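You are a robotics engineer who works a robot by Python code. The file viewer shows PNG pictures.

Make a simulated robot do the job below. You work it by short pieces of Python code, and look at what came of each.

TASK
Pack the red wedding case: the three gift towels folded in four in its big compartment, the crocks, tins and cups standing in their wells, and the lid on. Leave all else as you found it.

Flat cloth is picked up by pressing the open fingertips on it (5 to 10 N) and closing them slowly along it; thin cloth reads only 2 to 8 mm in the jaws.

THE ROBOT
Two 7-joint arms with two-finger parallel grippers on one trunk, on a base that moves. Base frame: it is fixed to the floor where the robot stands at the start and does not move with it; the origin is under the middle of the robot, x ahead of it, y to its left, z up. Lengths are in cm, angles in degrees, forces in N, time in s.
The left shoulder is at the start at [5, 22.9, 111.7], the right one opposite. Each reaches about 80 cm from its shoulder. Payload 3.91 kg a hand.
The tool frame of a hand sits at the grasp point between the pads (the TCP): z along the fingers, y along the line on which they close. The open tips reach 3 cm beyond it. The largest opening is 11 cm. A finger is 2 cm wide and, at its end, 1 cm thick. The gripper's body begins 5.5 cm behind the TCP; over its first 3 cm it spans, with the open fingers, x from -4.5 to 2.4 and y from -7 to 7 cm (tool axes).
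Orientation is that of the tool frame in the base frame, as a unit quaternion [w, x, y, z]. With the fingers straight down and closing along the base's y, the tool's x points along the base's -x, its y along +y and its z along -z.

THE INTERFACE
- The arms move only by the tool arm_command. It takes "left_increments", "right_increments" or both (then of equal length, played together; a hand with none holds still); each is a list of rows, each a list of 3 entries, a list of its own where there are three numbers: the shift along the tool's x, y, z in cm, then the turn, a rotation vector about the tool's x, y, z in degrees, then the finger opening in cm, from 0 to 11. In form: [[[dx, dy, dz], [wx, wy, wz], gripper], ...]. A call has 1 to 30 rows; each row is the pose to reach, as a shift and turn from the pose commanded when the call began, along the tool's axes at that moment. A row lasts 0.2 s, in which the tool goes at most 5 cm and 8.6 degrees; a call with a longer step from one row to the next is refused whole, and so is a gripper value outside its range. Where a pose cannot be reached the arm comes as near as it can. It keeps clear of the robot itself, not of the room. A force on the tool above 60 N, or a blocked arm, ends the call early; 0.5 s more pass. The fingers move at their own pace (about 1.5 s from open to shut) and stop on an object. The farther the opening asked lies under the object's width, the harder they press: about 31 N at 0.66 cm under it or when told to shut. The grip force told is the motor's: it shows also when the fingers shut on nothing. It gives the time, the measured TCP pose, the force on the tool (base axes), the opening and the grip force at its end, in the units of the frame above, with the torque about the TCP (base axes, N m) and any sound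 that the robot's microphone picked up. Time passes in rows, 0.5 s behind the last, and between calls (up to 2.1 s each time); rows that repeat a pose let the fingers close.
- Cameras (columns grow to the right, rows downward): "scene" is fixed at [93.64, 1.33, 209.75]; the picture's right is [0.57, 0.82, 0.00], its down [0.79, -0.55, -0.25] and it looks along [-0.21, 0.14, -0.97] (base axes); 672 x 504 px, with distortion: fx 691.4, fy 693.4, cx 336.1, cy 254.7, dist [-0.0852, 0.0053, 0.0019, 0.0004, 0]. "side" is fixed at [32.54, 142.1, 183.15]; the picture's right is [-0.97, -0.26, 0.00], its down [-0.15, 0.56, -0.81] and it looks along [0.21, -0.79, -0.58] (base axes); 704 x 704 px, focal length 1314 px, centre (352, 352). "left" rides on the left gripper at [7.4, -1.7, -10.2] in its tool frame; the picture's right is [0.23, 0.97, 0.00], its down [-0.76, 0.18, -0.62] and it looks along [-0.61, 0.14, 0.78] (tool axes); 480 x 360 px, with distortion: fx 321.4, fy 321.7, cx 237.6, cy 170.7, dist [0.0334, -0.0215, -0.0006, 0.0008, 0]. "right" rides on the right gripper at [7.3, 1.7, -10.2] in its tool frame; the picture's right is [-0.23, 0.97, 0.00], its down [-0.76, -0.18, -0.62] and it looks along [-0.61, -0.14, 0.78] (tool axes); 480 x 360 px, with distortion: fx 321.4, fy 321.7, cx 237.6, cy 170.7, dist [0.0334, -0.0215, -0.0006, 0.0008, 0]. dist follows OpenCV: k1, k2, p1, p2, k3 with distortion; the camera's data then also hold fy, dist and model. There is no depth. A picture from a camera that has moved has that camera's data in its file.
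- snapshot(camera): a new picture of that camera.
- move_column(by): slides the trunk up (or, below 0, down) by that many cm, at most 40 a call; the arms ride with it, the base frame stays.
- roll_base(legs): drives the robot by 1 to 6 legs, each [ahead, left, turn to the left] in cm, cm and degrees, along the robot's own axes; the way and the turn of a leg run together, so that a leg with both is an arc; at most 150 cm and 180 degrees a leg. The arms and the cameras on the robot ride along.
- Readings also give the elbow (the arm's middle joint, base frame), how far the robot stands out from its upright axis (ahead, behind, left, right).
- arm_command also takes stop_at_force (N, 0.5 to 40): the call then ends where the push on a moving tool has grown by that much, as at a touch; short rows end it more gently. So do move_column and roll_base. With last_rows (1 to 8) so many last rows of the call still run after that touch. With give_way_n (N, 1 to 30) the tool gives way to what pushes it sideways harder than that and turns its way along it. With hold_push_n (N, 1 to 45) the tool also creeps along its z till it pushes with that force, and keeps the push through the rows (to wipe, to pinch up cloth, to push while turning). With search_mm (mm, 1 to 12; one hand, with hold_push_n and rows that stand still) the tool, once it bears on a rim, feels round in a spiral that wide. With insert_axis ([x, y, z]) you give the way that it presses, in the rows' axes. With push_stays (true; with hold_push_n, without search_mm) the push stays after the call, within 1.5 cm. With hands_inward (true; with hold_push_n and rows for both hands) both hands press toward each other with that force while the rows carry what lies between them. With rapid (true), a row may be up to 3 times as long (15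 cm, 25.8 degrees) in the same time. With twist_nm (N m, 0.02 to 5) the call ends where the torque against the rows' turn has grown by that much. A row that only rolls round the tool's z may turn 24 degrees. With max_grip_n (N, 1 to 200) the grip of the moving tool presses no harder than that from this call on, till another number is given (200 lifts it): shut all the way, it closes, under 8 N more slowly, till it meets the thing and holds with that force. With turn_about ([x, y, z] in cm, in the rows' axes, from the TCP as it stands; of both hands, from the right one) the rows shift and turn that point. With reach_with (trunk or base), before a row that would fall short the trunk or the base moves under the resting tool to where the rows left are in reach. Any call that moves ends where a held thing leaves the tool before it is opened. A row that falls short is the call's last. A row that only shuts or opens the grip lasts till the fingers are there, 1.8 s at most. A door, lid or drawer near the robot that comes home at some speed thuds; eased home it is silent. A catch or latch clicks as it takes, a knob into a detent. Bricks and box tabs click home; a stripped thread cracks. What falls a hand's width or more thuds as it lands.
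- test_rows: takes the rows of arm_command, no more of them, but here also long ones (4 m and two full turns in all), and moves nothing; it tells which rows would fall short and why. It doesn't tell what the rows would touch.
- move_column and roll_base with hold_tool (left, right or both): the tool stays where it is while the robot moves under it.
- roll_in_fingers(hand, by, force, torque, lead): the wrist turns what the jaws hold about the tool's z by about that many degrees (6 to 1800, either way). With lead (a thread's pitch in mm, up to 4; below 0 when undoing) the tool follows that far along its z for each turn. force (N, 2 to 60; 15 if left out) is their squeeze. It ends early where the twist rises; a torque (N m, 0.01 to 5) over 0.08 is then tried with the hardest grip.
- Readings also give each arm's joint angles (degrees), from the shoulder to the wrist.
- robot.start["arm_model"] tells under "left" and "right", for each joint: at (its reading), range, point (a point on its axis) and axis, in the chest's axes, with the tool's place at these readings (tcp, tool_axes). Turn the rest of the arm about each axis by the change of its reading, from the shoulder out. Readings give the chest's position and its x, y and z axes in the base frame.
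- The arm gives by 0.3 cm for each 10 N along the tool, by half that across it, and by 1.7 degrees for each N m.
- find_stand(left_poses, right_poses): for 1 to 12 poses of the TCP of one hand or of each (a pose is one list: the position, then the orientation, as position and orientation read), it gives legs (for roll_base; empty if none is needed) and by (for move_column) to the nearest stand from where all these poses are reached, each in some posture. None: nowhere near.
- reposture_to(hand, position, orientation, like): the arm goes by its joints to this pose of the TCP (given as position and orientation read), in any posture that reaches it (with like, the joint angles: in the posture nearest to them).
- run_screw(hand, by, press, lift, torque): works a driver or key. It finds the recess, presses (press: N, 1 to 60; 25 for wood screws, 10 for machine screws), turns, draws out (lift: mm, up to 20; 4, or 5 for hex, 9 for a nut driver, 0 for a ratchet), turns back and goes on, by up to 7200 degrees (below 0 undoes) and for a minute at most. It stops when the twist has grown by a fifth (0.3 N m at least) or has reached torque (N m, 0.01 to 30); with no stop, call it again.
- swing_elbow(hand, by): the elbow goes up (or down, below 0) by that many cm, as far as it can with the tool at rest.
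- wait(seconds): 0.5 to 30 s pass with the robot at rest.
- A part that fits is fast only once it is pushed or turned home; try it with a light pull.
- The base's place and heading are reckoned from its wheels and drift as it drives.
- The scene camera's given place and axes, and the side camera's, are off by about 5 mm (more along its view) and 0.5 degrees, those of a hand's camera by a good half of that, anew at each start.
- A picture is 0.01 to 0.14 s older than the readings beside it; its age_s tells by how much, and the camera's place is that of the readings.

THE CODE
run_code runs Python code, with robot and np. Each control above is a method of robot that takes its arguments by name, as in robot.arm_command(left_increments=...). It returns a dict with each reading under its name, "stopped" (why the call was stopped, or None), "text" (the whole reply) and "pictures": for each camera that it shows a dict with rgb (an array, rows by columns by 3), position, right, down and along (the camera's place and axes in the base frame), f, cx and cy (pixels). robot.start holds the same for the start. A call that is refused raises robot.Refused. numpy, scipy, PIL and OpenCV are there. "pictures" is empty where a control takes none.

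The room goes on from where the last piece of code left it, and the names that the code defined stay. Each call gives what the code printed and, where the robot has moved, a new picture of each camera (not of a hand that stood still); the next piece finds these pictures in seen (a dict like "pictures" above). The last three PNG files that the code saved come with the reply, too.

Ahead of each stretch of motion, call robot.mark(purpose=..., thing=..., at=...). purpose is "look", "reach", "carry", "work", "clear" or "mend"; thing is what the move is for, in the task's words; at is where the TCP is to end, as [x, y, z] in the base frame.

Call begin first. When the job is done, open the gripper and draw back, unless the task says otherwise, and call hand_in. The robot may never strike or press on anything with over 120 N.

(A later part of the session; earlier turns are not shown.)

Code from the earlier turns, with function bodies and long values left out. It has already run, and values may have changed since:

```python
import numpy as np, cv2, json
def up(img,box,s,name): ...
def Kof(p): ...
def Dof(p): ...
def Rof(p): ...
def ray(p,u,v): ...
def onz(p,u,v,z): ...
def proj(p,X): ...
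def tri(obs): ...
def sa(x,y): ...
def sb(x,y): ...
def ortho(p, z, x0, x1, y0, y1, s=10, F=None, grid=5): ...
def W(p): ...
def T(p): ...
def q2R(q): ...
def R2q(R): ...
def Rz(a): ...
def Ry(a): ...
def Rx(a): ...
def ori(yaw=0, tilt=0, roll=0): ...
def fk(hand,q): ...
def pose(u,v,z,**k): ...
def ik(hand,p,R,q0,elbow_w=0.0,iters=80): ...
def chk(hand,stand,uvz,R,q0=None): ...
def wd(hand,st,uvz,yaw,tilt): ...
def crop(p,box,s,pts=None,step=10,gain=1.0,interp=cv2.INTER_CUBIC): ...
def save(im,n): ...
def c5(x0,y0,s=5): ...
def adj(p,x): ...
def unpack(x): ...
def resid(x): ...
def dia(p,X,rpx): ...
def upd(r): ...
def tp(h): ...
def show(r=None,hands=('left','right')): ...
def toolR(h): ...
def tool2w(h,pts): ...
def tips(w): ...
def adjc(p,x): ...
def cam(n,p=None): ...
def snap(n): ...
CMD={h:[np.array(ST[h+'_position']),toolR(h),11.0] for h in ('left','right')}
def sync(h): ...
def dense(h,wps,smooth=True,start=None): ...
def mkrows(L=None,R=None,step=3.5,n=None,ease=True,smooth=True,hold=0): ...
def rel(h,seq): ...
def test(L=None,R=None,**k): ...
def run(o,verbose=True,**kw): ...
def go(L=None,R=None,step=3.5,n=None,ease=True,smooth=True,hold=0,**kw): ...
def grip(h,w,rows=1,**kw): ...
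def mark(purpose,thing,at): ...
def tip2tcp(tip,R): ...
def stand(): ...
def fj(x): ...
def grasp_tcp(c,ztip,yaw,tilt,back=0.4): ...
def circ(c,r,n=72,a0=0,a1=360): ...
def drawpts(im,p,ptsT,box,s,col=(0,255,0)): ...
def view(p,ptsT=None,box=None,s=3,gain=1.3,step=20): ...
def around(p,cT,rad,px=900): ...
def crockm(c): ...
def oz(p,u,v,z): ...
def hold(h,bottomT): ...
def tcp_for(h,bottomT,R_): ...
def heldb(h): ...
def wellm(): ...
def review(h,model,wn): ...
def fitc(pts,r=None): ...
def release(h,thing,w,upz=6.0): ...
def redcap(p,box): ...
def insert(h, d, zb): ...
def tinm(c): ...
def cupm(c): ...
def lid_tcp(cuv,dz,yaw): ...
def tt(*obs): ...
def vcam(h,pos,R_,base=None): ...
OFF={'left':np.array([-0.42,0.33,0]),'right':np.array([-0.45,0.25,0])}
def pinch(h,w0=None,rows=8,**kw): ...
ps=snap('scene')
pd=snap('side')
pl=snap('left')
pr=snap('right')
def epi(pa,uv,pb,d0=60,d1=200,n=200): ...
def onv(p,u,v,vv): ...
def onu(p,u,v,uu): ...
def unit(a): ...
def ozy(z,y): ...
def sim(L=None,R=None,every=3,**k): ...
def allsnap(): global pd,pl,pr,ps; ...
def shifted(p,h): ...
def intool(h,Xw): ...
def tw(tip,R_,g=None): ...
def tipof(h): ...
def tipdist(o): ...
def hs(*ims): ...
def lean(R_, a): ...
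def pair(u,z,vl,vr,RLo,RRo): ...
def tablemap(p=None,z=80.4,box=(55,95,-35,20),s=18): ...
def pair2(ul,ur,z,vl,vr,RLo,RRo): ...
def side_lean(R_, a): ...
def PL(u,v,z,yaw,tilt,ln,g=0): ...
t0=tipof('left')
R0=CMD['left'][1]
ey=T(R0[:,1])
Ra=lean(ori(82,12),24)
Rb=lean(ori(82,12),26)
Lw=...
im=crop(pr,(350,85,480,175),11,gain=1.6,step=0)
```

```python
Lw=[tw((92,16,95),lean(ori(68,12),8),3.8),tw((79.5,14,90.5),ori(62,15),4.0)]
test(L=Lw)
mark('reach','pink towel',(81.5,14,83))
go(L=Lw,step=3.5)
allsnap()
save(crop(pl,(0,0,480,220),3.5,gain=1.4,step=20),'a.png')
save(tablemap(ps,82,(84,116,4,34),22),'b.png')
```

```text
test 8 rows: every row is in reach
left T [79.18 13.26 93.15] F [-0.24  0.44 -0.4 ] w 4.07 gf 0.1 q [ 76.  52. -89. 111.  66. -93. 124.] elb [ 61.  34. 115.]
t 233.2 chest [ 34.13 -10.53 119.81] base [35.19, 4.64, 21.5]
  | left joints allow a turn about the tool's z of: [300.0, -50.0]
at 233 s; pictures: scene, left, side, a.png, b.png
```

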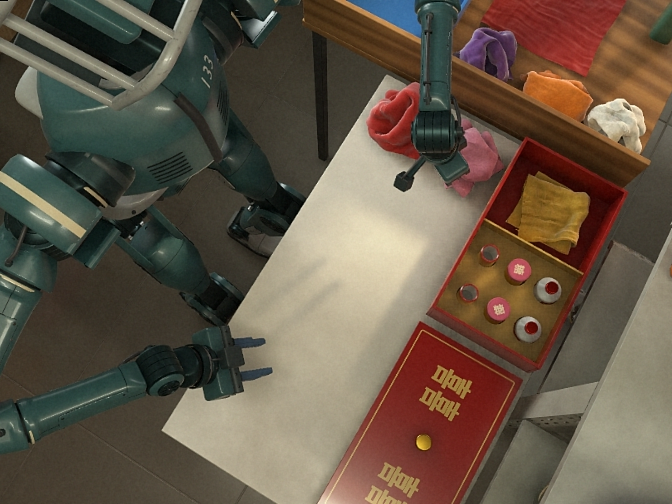

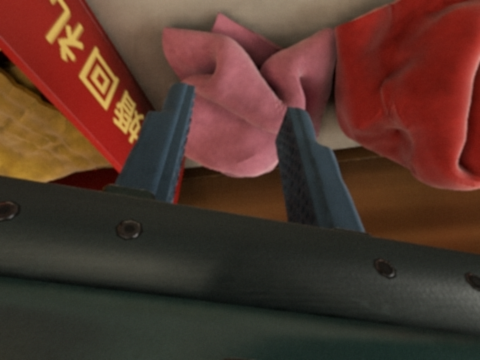

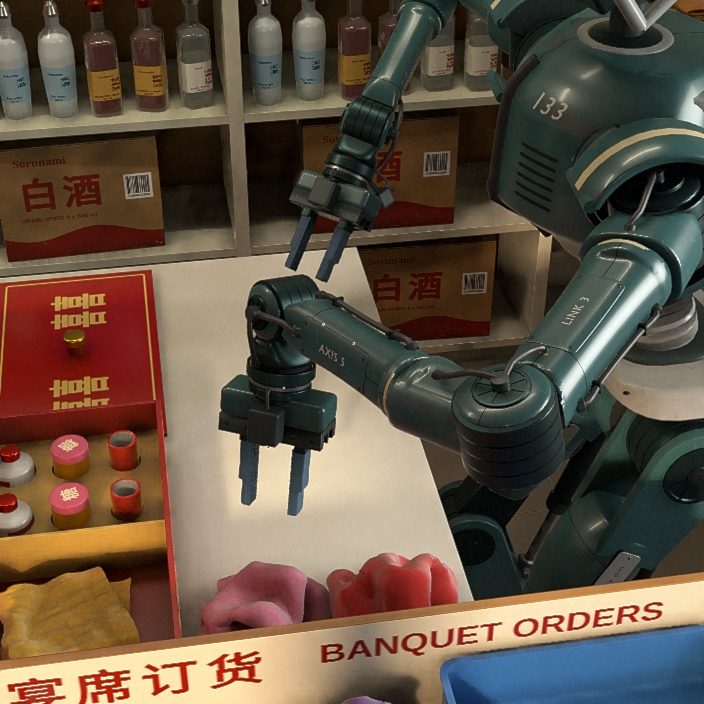

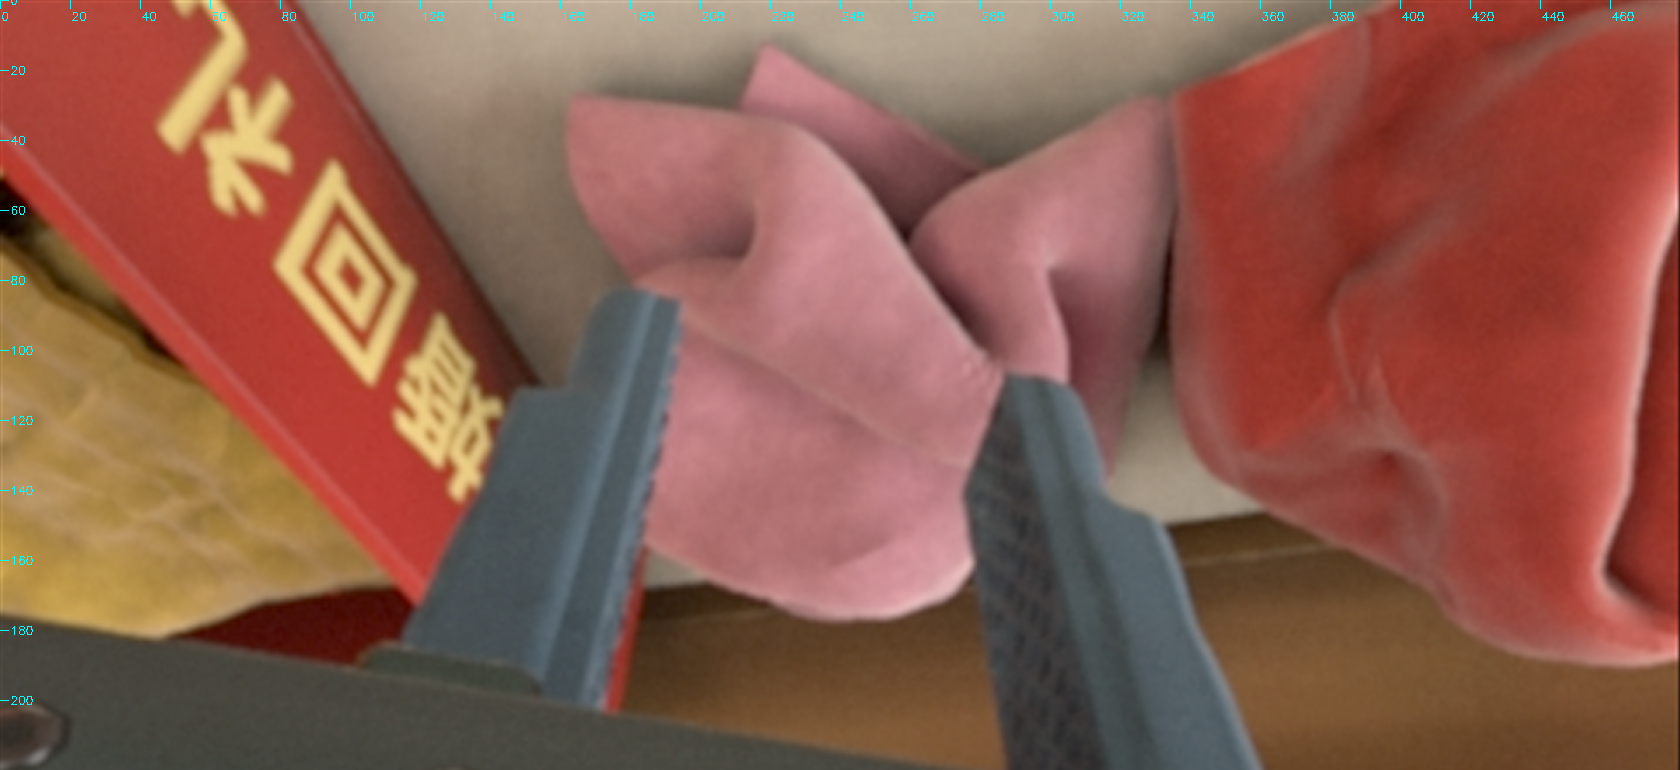

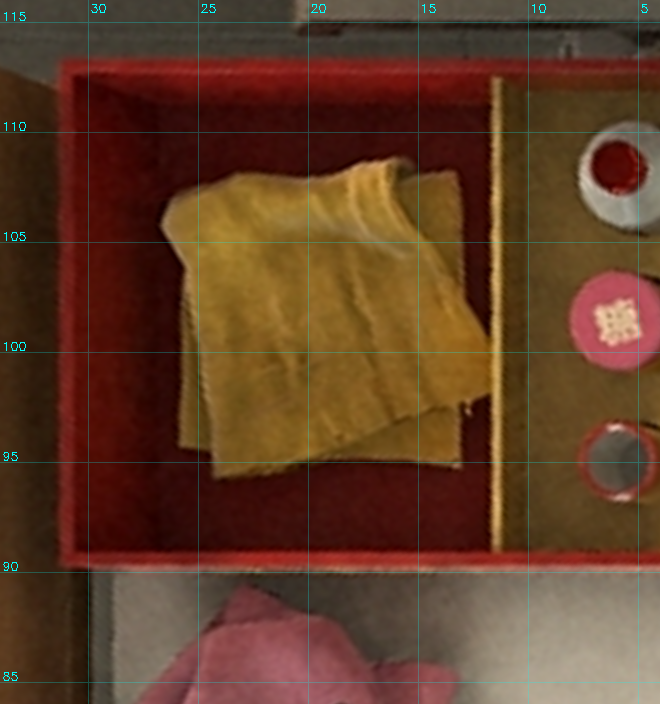

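```python
q=shifted(pl,'left');qr=shifted(pr,'right')
for nm,x,y in [('tip',219,12),('e1',211,31),('e2',280,48),('in',260,68)]:
    print(nm,oz(q,x,y,80.45))
print('tip',tt((q,219,12),(ps,445.5,188)),tt((q,219,12),(qr,480-730/11,175-600/11)))
print('lobe tip',tt((q,164,28),(ps,463,197)),tt((q,164,28),(qr,480-955/11,175-520/11)))
print('overhang',tt((q,228,36),(ps,449,185)),tt((q,228,36),(qr,480-570/11,175-570/11)))
print('red pt',tt((q,335,27),(ps,419,159.5)))
save(crop(pl,(150,0,350,110),8,gain=1.6,step=10),'a.png')
save(np.ascontiguousarray(crop(pl,(300,0,480,200),5,gain=1.8,step=10)),'b.png')
```

```text
tip [81.77 13.5  80.45]
e1 [82.72 14.61 80.45]
e2 [78.36 16.99 80.45]
in [80.09 18.28 80.45]
tip (array([81.57, 13.29, 81.17]), [0.12, 0.12]) (array([82.18, 13.6 , 80.  ]), [0.32, 0.32])
lobe tip (array([85.42, 13.35, 81.33]), [0.13, 0.13]) (array([86.12, 13.87, 79.91]), [0.07, 0.07])
overhang (array([81.7 , 14.76, 80.8 ]), [0.28, 0.28]) (array([81.36, 15.08, 80.88]), [0.24, 0.24])
red pt (array([74.36, 16.18, 80.75]), [0.25, 0.25])
at 233 s; pictures: a.png, b.png
```

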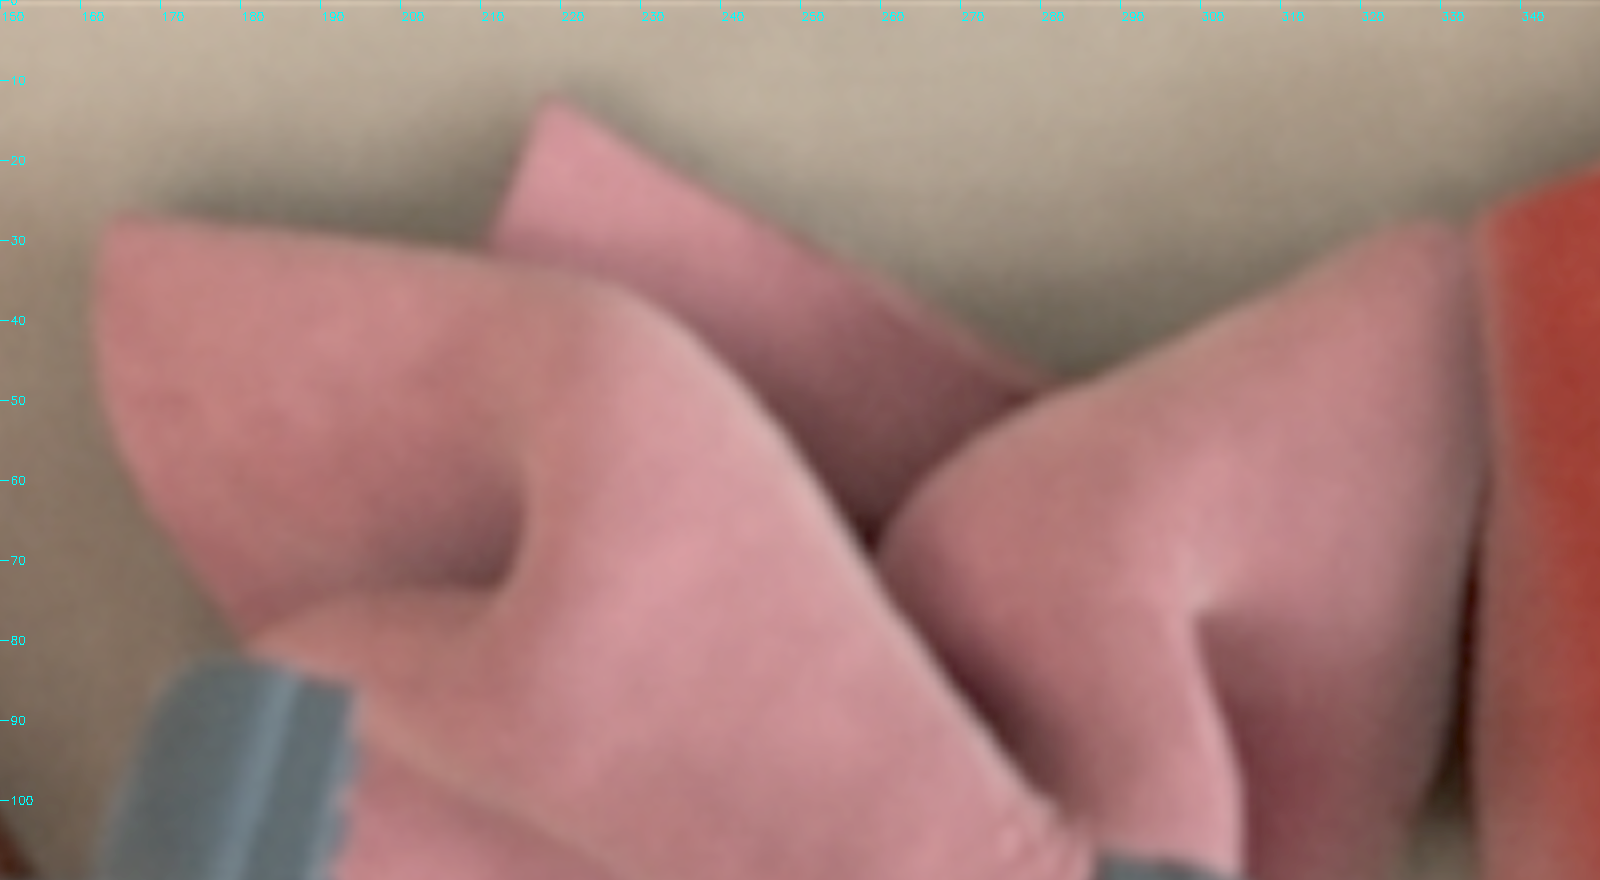

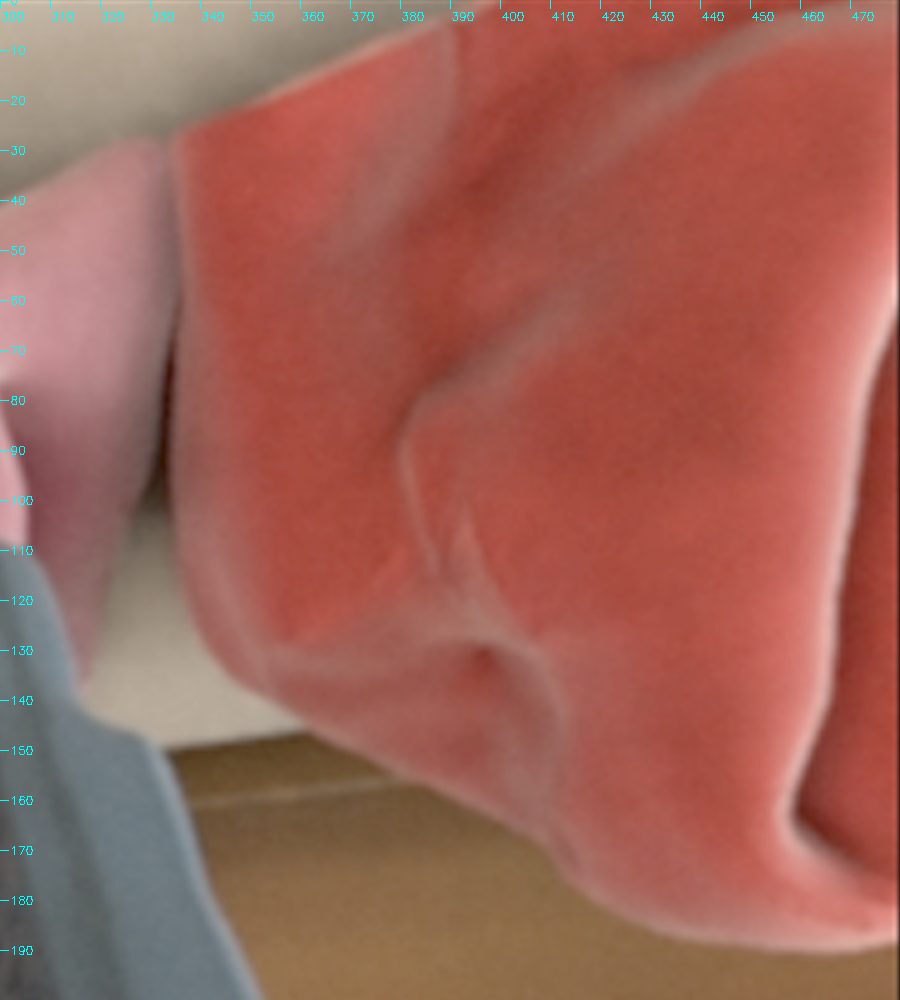

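```python
Rc=ori(2,3);O=OFF['left']
Lw=[tw(np.array([81,11.3,85])+O,ori(20,7),3.6),tw(np.array([81.5,11.4,81.8])+O,Rc,3.6),tw(np.array([81.5,12.0,80.6])+O,Rc,3.6)]
L2=[tw(np.array([81.5,14.4,80.5])+O,Rc,3.6)]
test(L=Lw+L2);sim(L=Lw+L2,every=4)
mark('reach','pink towel',L2[-1][0])
go(L=Lw,step=2.5)
go(L=L2,step=0.8,ease=False)
allsnap()
save(crop(pl,(100,0,400,220),4,gain=1.5,step=20),'a.png')
im=crop(pr,(350,85,480,175),8,gain=1.6,step=0)
save(np.ascontiguousarray(im[::-1,::-1]),'b.png')
```

```text
test 11 rows: every row is in reach
l 3 [80. 12. 91.] q [ 81.  52. -99. 110.  69. -80. 103.] el [ 62.  34. 116.] wr [ 77.  10. 109.] 0.0 0.0
l 7 [81. 12. 87.] q [ 72.  51. -93. 102.  70. -74.  68.] el [ 61.  34. 113.] wr [ 79.  11. 106.] 0.0 0.0
l 10 [81. 15. 83.] q [ 67.  54. -90.  97.  71. -71.  52.] el [ 60.  35. 112.] wr [ 80.  15. 102.] 0.0 0.0
left T [80.99 12.35 83.33] F [-0.18  0.08  0.3 ] w 3.76 gf 0.0 q [ 70.  50. -96.  97.  72. -70.  56.] elb [ 61.  34. 112.]
t 236.4 chest [ 34.13 -10.52 119.84] base [35.18, 4.64, 21.5]
  | left joints allow a turn about the tool's z of: [230.0, -120.0]
left T [81.   14.66 83.31] F [0.  0.  0.1] w 3.76 gf 0.0 q [ 70.  53. -95.  97.  72. -69.  52.] elb [ 60.  35. 113.]
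t 237.7 chest [ 34.13 -10.53 119.84] base [35.18, 4.64, 21.5]
  | left joints allow a turn about the tool's z of: [220.0, -120.0]
at 238 s; pictures: scene, left, side, a.png, b.png
```

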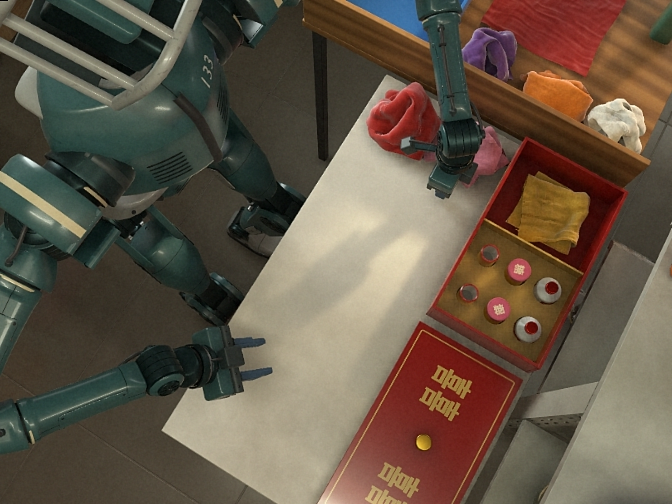

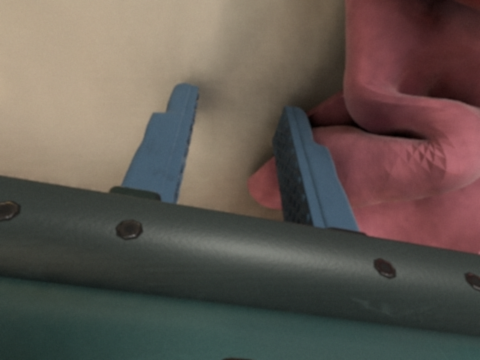

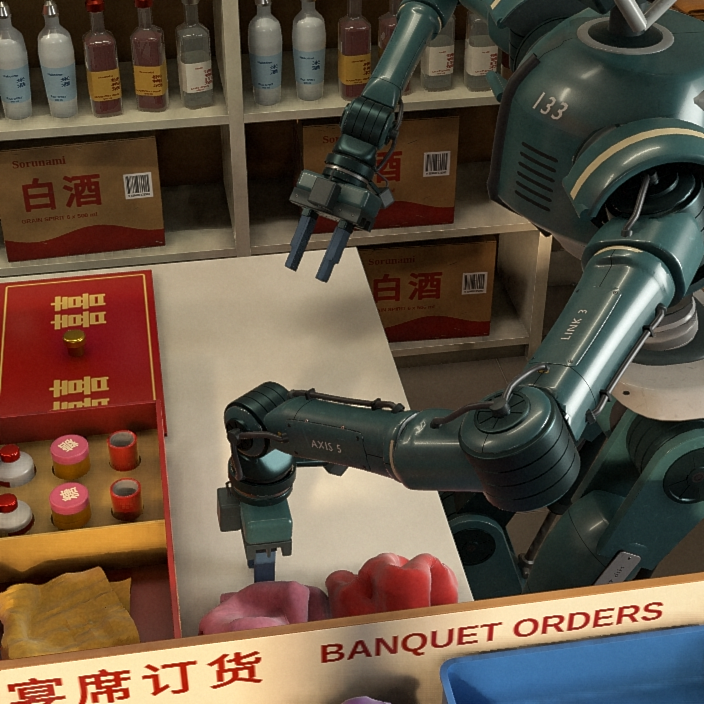

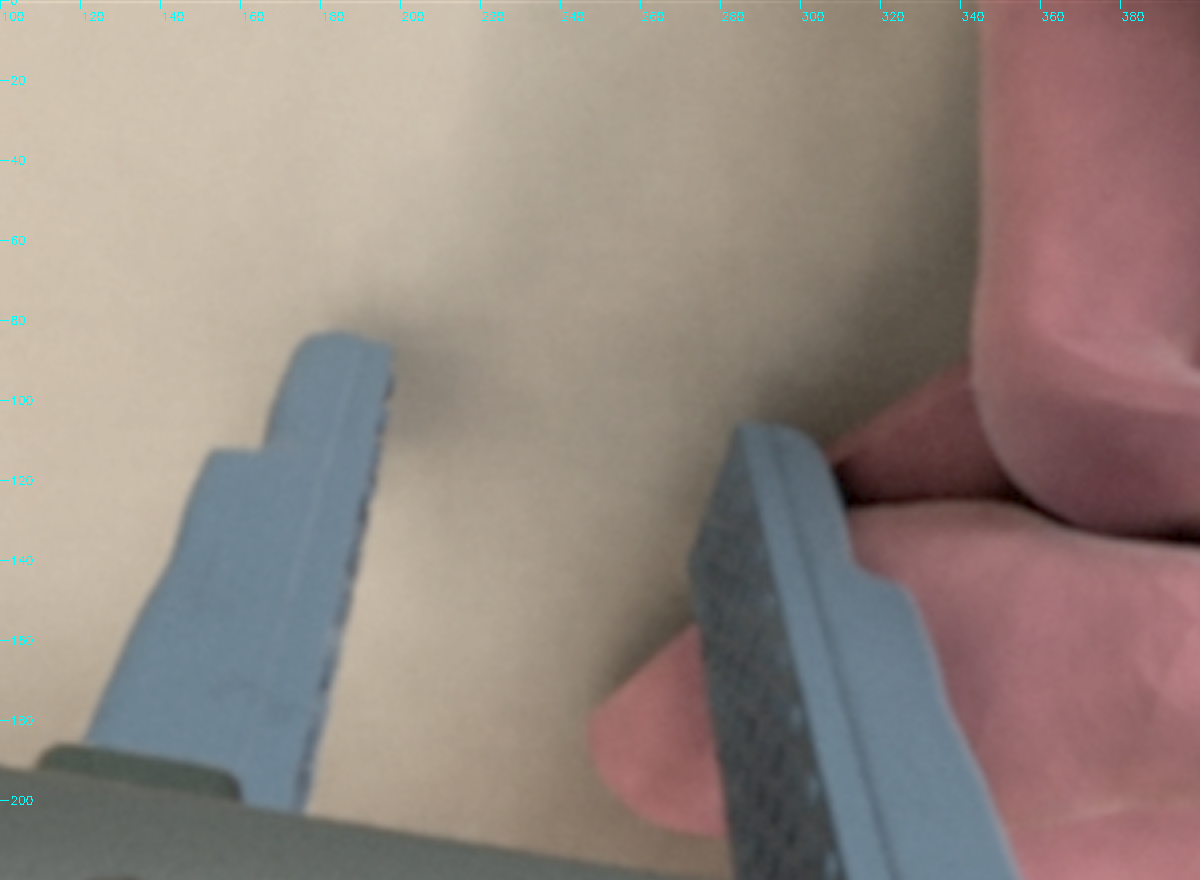

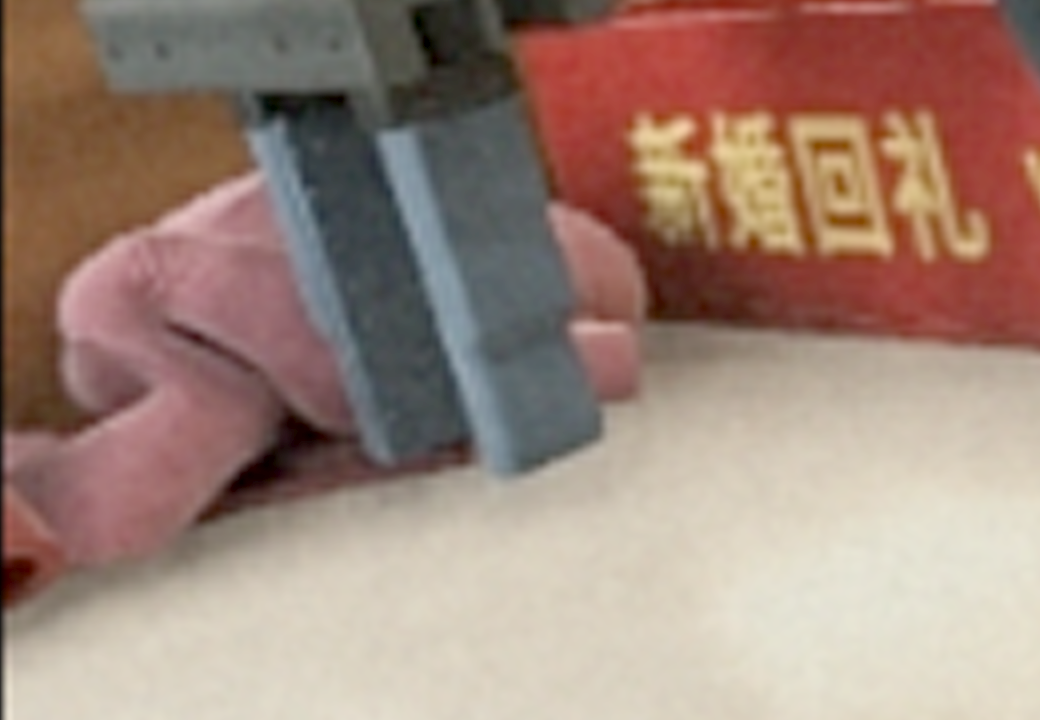

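```python
q=shifted(pl,'left')
print(oz(q,248,180,81),oz(q,278,208,81.3),oz(q,312,128,81.3))
t0=tipof('left')
Rc=ori(-10,3)
tg=np.array([84.0,17.3,0])+O
Lw=[tw(t0+[0.3,-0.3,2.5],ori(0,3),4.0),tw([tg[0]-0.3,tg[1]-0.8,84.0],Rc,4.2),tw([tg[0],tg[1],82.6],Rc,4.2)]
mark('reach','pink towel',tip2tcp([tg[0],tg[1],80.5],Rc))
go(L=Lw,step=1.6)
allsnap()
save(crop(pl,(100,0,400,220),4,gain=1.5,step=20),'a.png')
im=crop(pr,(350,85,480,175),8,gain=1.6,step=0)
save(np.ascontiguousarray(im[::-1,::-1]),'b.png')
```

```text
[84.87 15.77 81.  ] [86.2  17.88 81.3 ] [80.82 17.53 81.3 ]
left T [83.49 17.62 85.39] F [-0.22 -0.23  0.4 ] w 4.07 gf 0.0 q [ 72.  55. -93.  92.  77. -70.  32.] elb [ 60.  35. 114.]
t 239.5 chest [ 34.14 -10.54 119.84] base [35.18, 4.64, 21.5]
  | left joints allow a turn about the tool's z of: [200.0, -140.0]
at 240 s; pictures: scene, left, side, a.png, b.png
```

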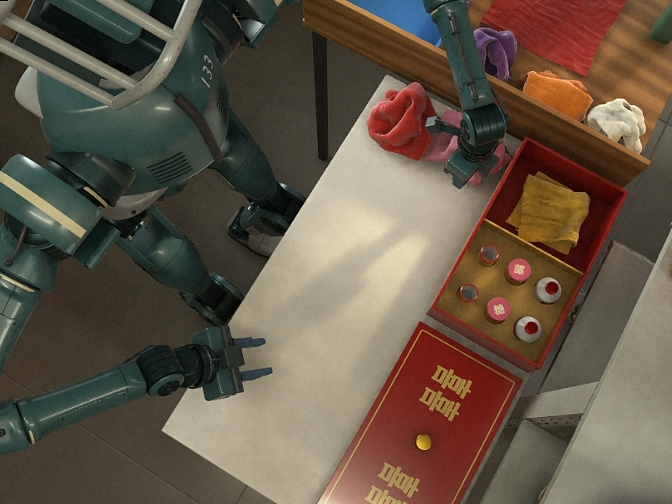

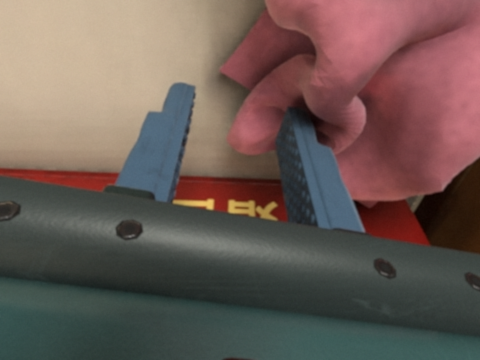

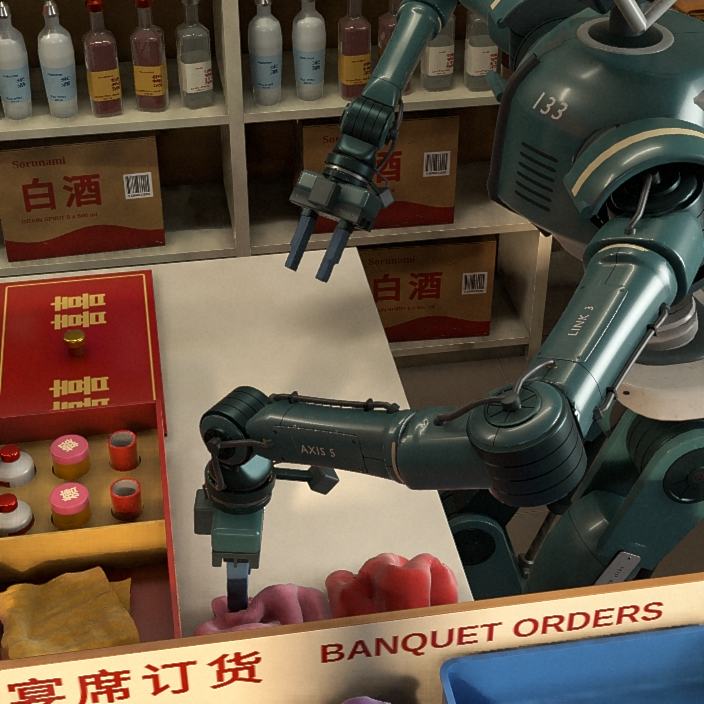

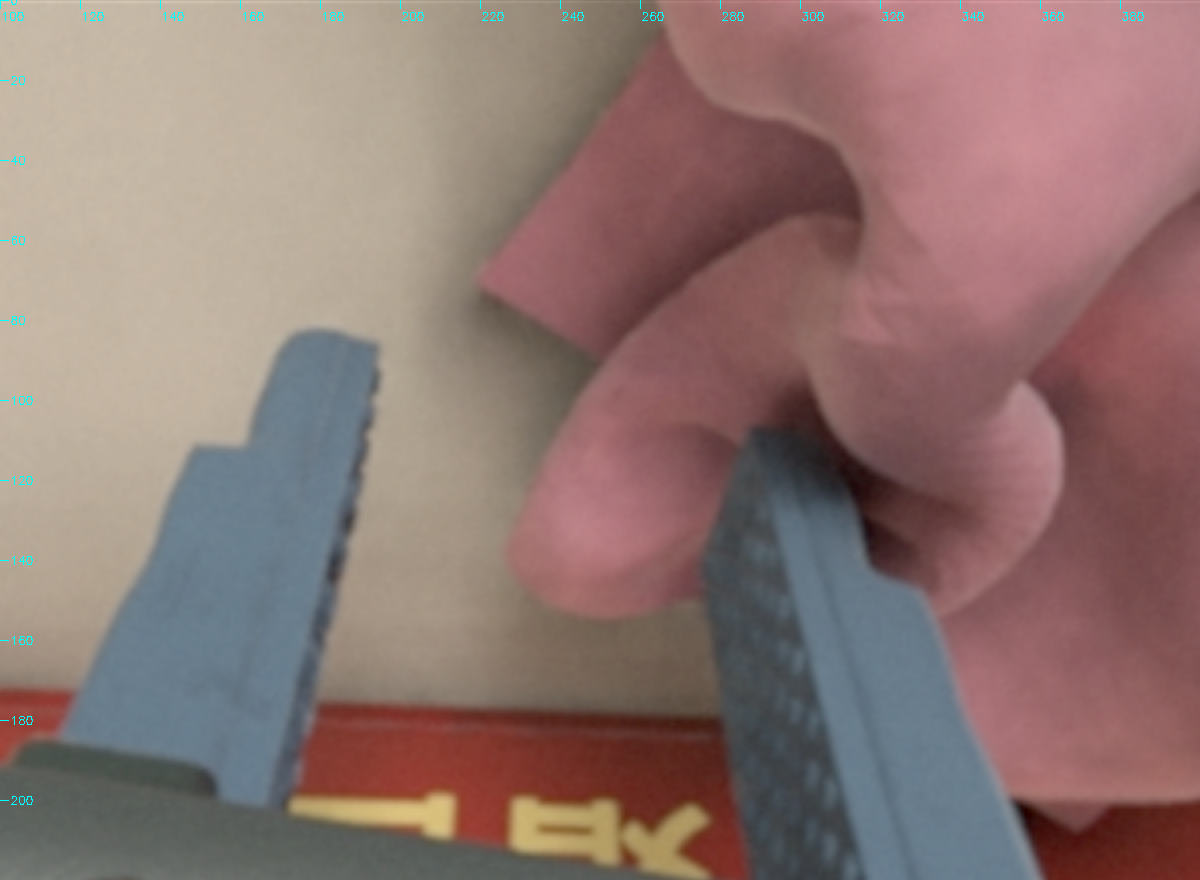

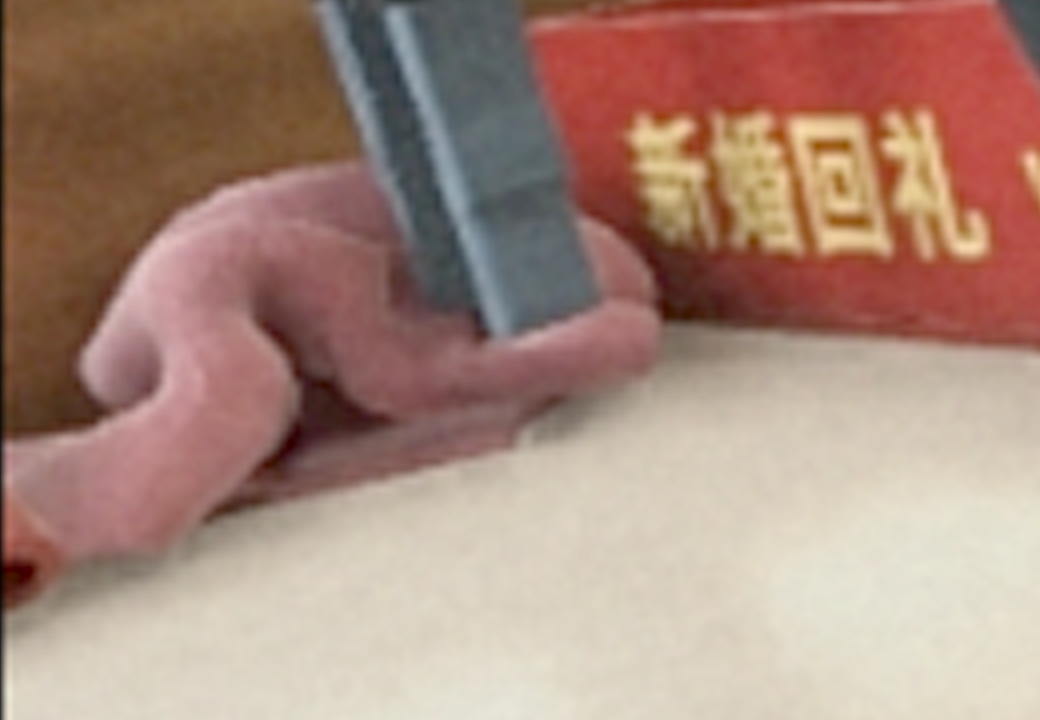

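```python
q=shifted(pl,'left');qr=shifted(pr,'right')
for nm,x,y,z in [('tip',220,71,80.45),('long',266,9,80.45),('short',250,89,80.45),('lobe1',275,67,81.2),('lobe2',305,53,81.2),('lobe3',240,108,81.2),('lobe tip',227,138,81.2),('b1',280,25,82),('b2',312,42,83)]:
    print(nm,oz(q,x,y,z))
print(tt((q,220,71),(qr,480-522/8,175-435/8)))
print(tipof('left')-O)
save(ortho(q,80.45,72,90,8,26,45,F=W),'a.png')
save(crop(ps,(410,110,520,210),8,gain=1.4,step=10),'b.png')
```

```text
tip [82.93 16.35 80.45]
long [80.08 18.27 80.45]
short [83.8  17.87 80.45]
lobe1 [82.27 18.87 81.2 ]
lobe2 [81.57 20.11 81.2 ]
lobe3 [84.47 17.4  81.2 ]
lobe tip [86.34 16.79 81.2 ]
b1 [80.21 18.75 82.  ]
b2 [80.45 19.89 83.  ]
(array([83.46, 16.29, 79.41]), [0.05, 0.05])
[84.07 17.28 82.39]
at 240 s; pictures: a.png, b.png
```

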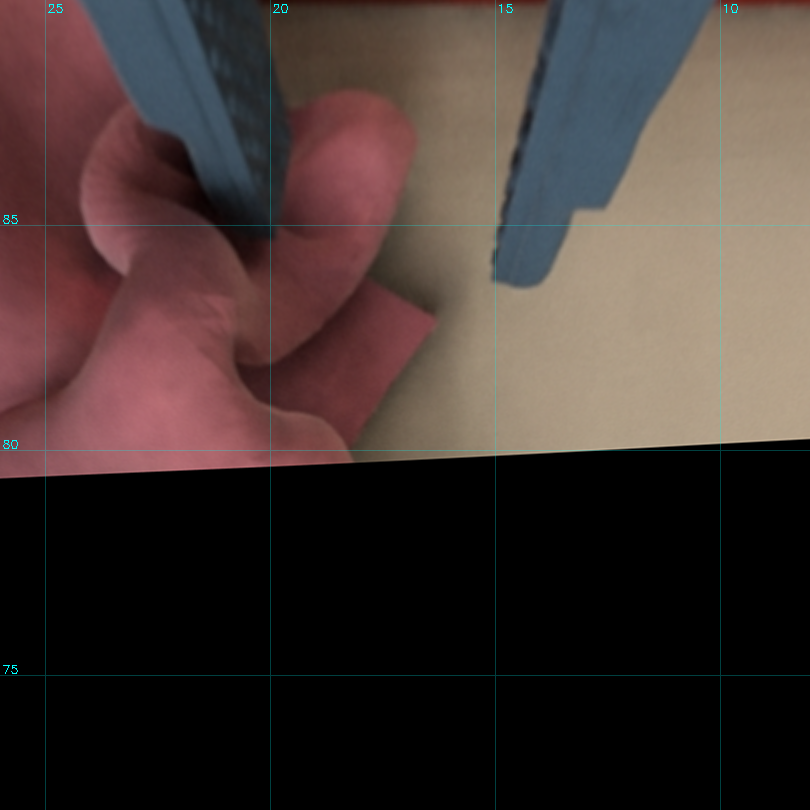

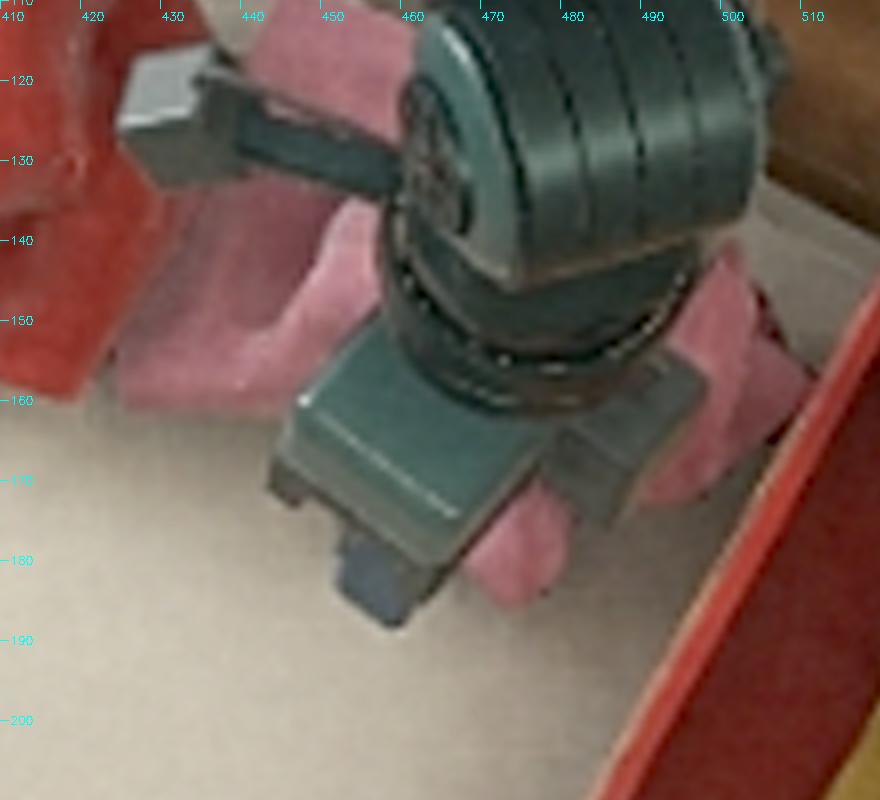

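```python
Rc=ori(56,3)
c=np.array([82.93,16.35])+0.85*np.array([-0.83,0.56])+0.35*np.array([0.56,0.83])
tg=np.array([c[0],c[1],0])+O
t0=tipof('left')
Lw=[tw(t0+[-0.6,-1.2,0.8],ori(10,3),3.4),tw([tg[0]-0.1,tg[1]-0.9,82.8],ori(45,3),2.9),tw([tg[0],tg[1]-0.2,81.5],Rc,2.9)]
mark('reach','pink towel',tip2tcp([tg[0],tg[1],80.2],Rc))
go(L=Lw,step=2.5)
allsnap()
q=shifted(pl,'left')
save(crop(pl,(130,20,370,200),4.5,gain=1.5,step=20),'a.png')
im=crop(pr,(350,85,480,175),8,gain=1.6,step=0)
save(np.ascontiguousarray(im[::-1,::-1]),'b.png')
print(tipof('left')-O)
```

```text
left T [82.02 17.1  84.27] F [-0.31  0.03  0.1 ] w 2.75 gf 0.0 q [ 69.  54. -92.  94.  73. -74. 102.] elb [ 60.  35. 113.]
t 243.1 chest [ 34.13 -10.53 119.83] base [35.18, 4.64, 21.5]
  | left joints allow a turn about the tool's z of: [270.0, -70.0]
[82.52 16.91 81.27]
at 243 s; pictures: scene, left, side, a.png, b.png
```

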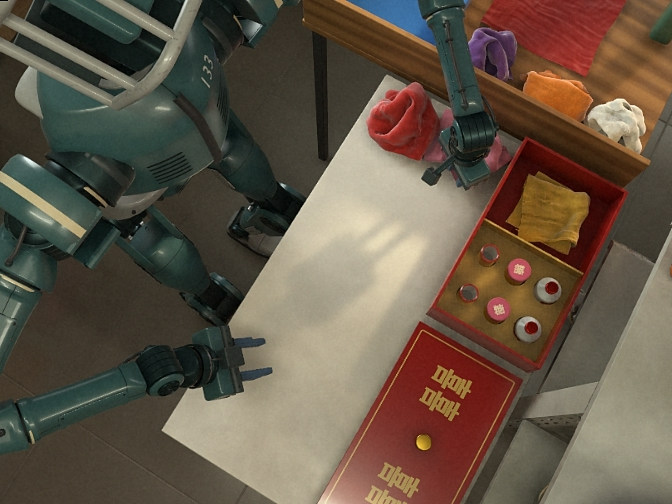

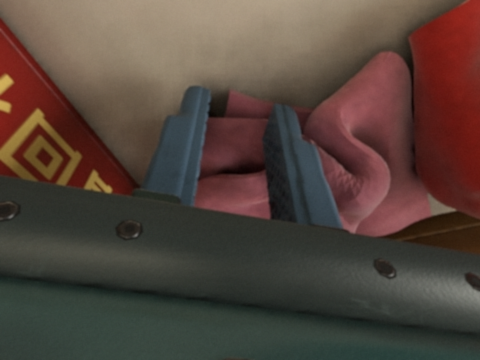

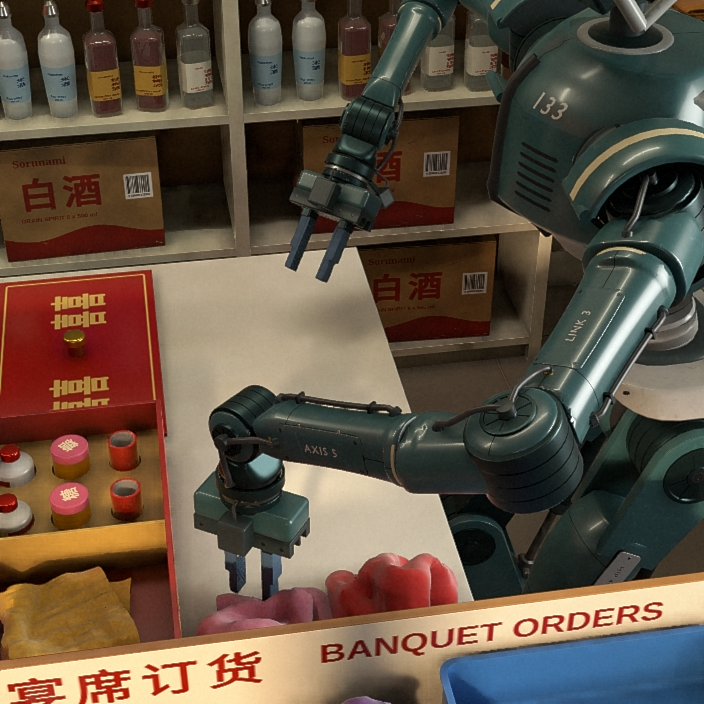

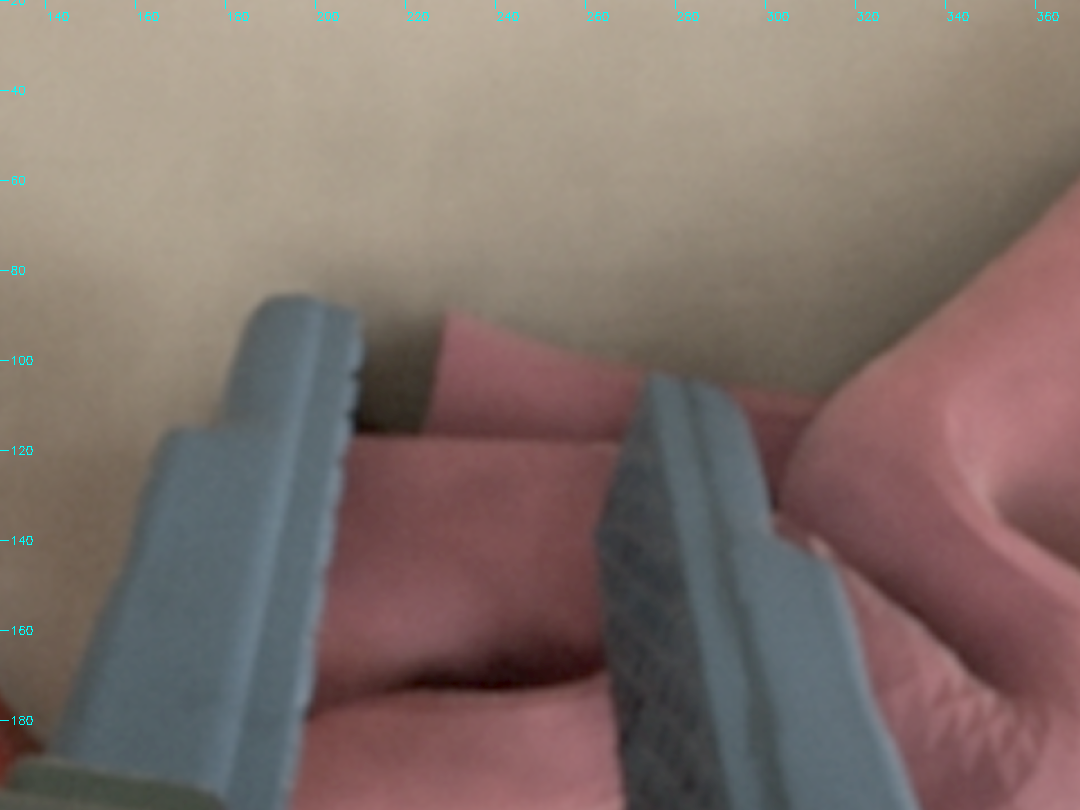

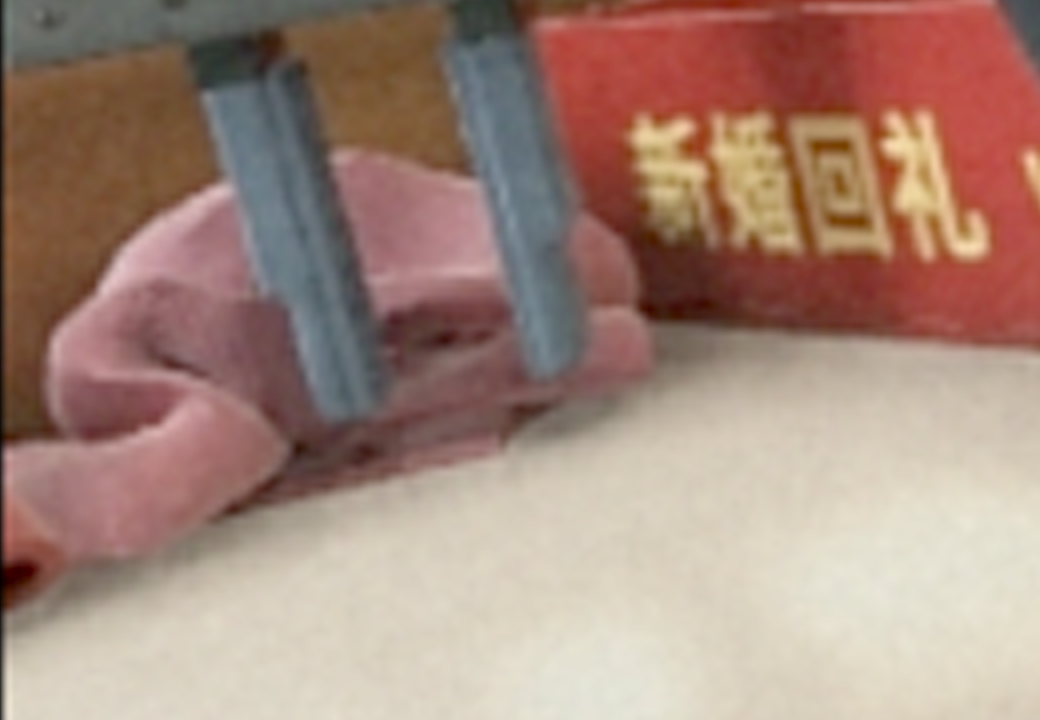

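```python
t0=tipof('left')
go(L=[tw(t0+[0.2,0.3,-1.3],Rc,3.2)],step=0.5,ease=False,stop_at_force=3)
pinch('left',rows=5,hold_push_n=6,max_grip_n=30)
print(tipof('left')-O)
allsnap()
save(crop(pl,(130,20,370,200),4,gain=1.5,step=20),'a.png')
```

```text
STOPPED: stopped in row 4 (left hand): the force on the tool changed by as much as was asked; the commanded pose now lies on the row's line, as far along as the tool got
left T [82.27 17.21 83.35] F [0.21 0.45 2.3 ] w 3.06 gf 0.1 q [ 68.  53. -92.  92.  72. -73. 101.] elb [ 60.  35. 112.]
t 244.6 chest [ 34.11 -10.55 119.82] base [35.19, 4.65, 21.5]
  | left joints allow a turn about the tool's z of: [270.0, -70.0] | stopped in row 4 (left hand): the force on the tool changed by as much as was asked; the commanded pose now lies on the row's line, as far along as the tool got
left T [82.22 17.28 83.24] F [-0.9   0.19  7.  ] w 0.68 gf 7.7 q [ 68.  53. -91.  92.  72. -72. 101.] elb [ 60.  35. 112.]
t 251.4 chest [ 34.09 -10.56 119.83] base [35.18, 4.64, 21.5]
  | left joints allow a turn about the tool's z of: [270.0, -70.0]
[82.75 17.09 80.25]
at 251 s; pictures: scene, left, side, a.png
```

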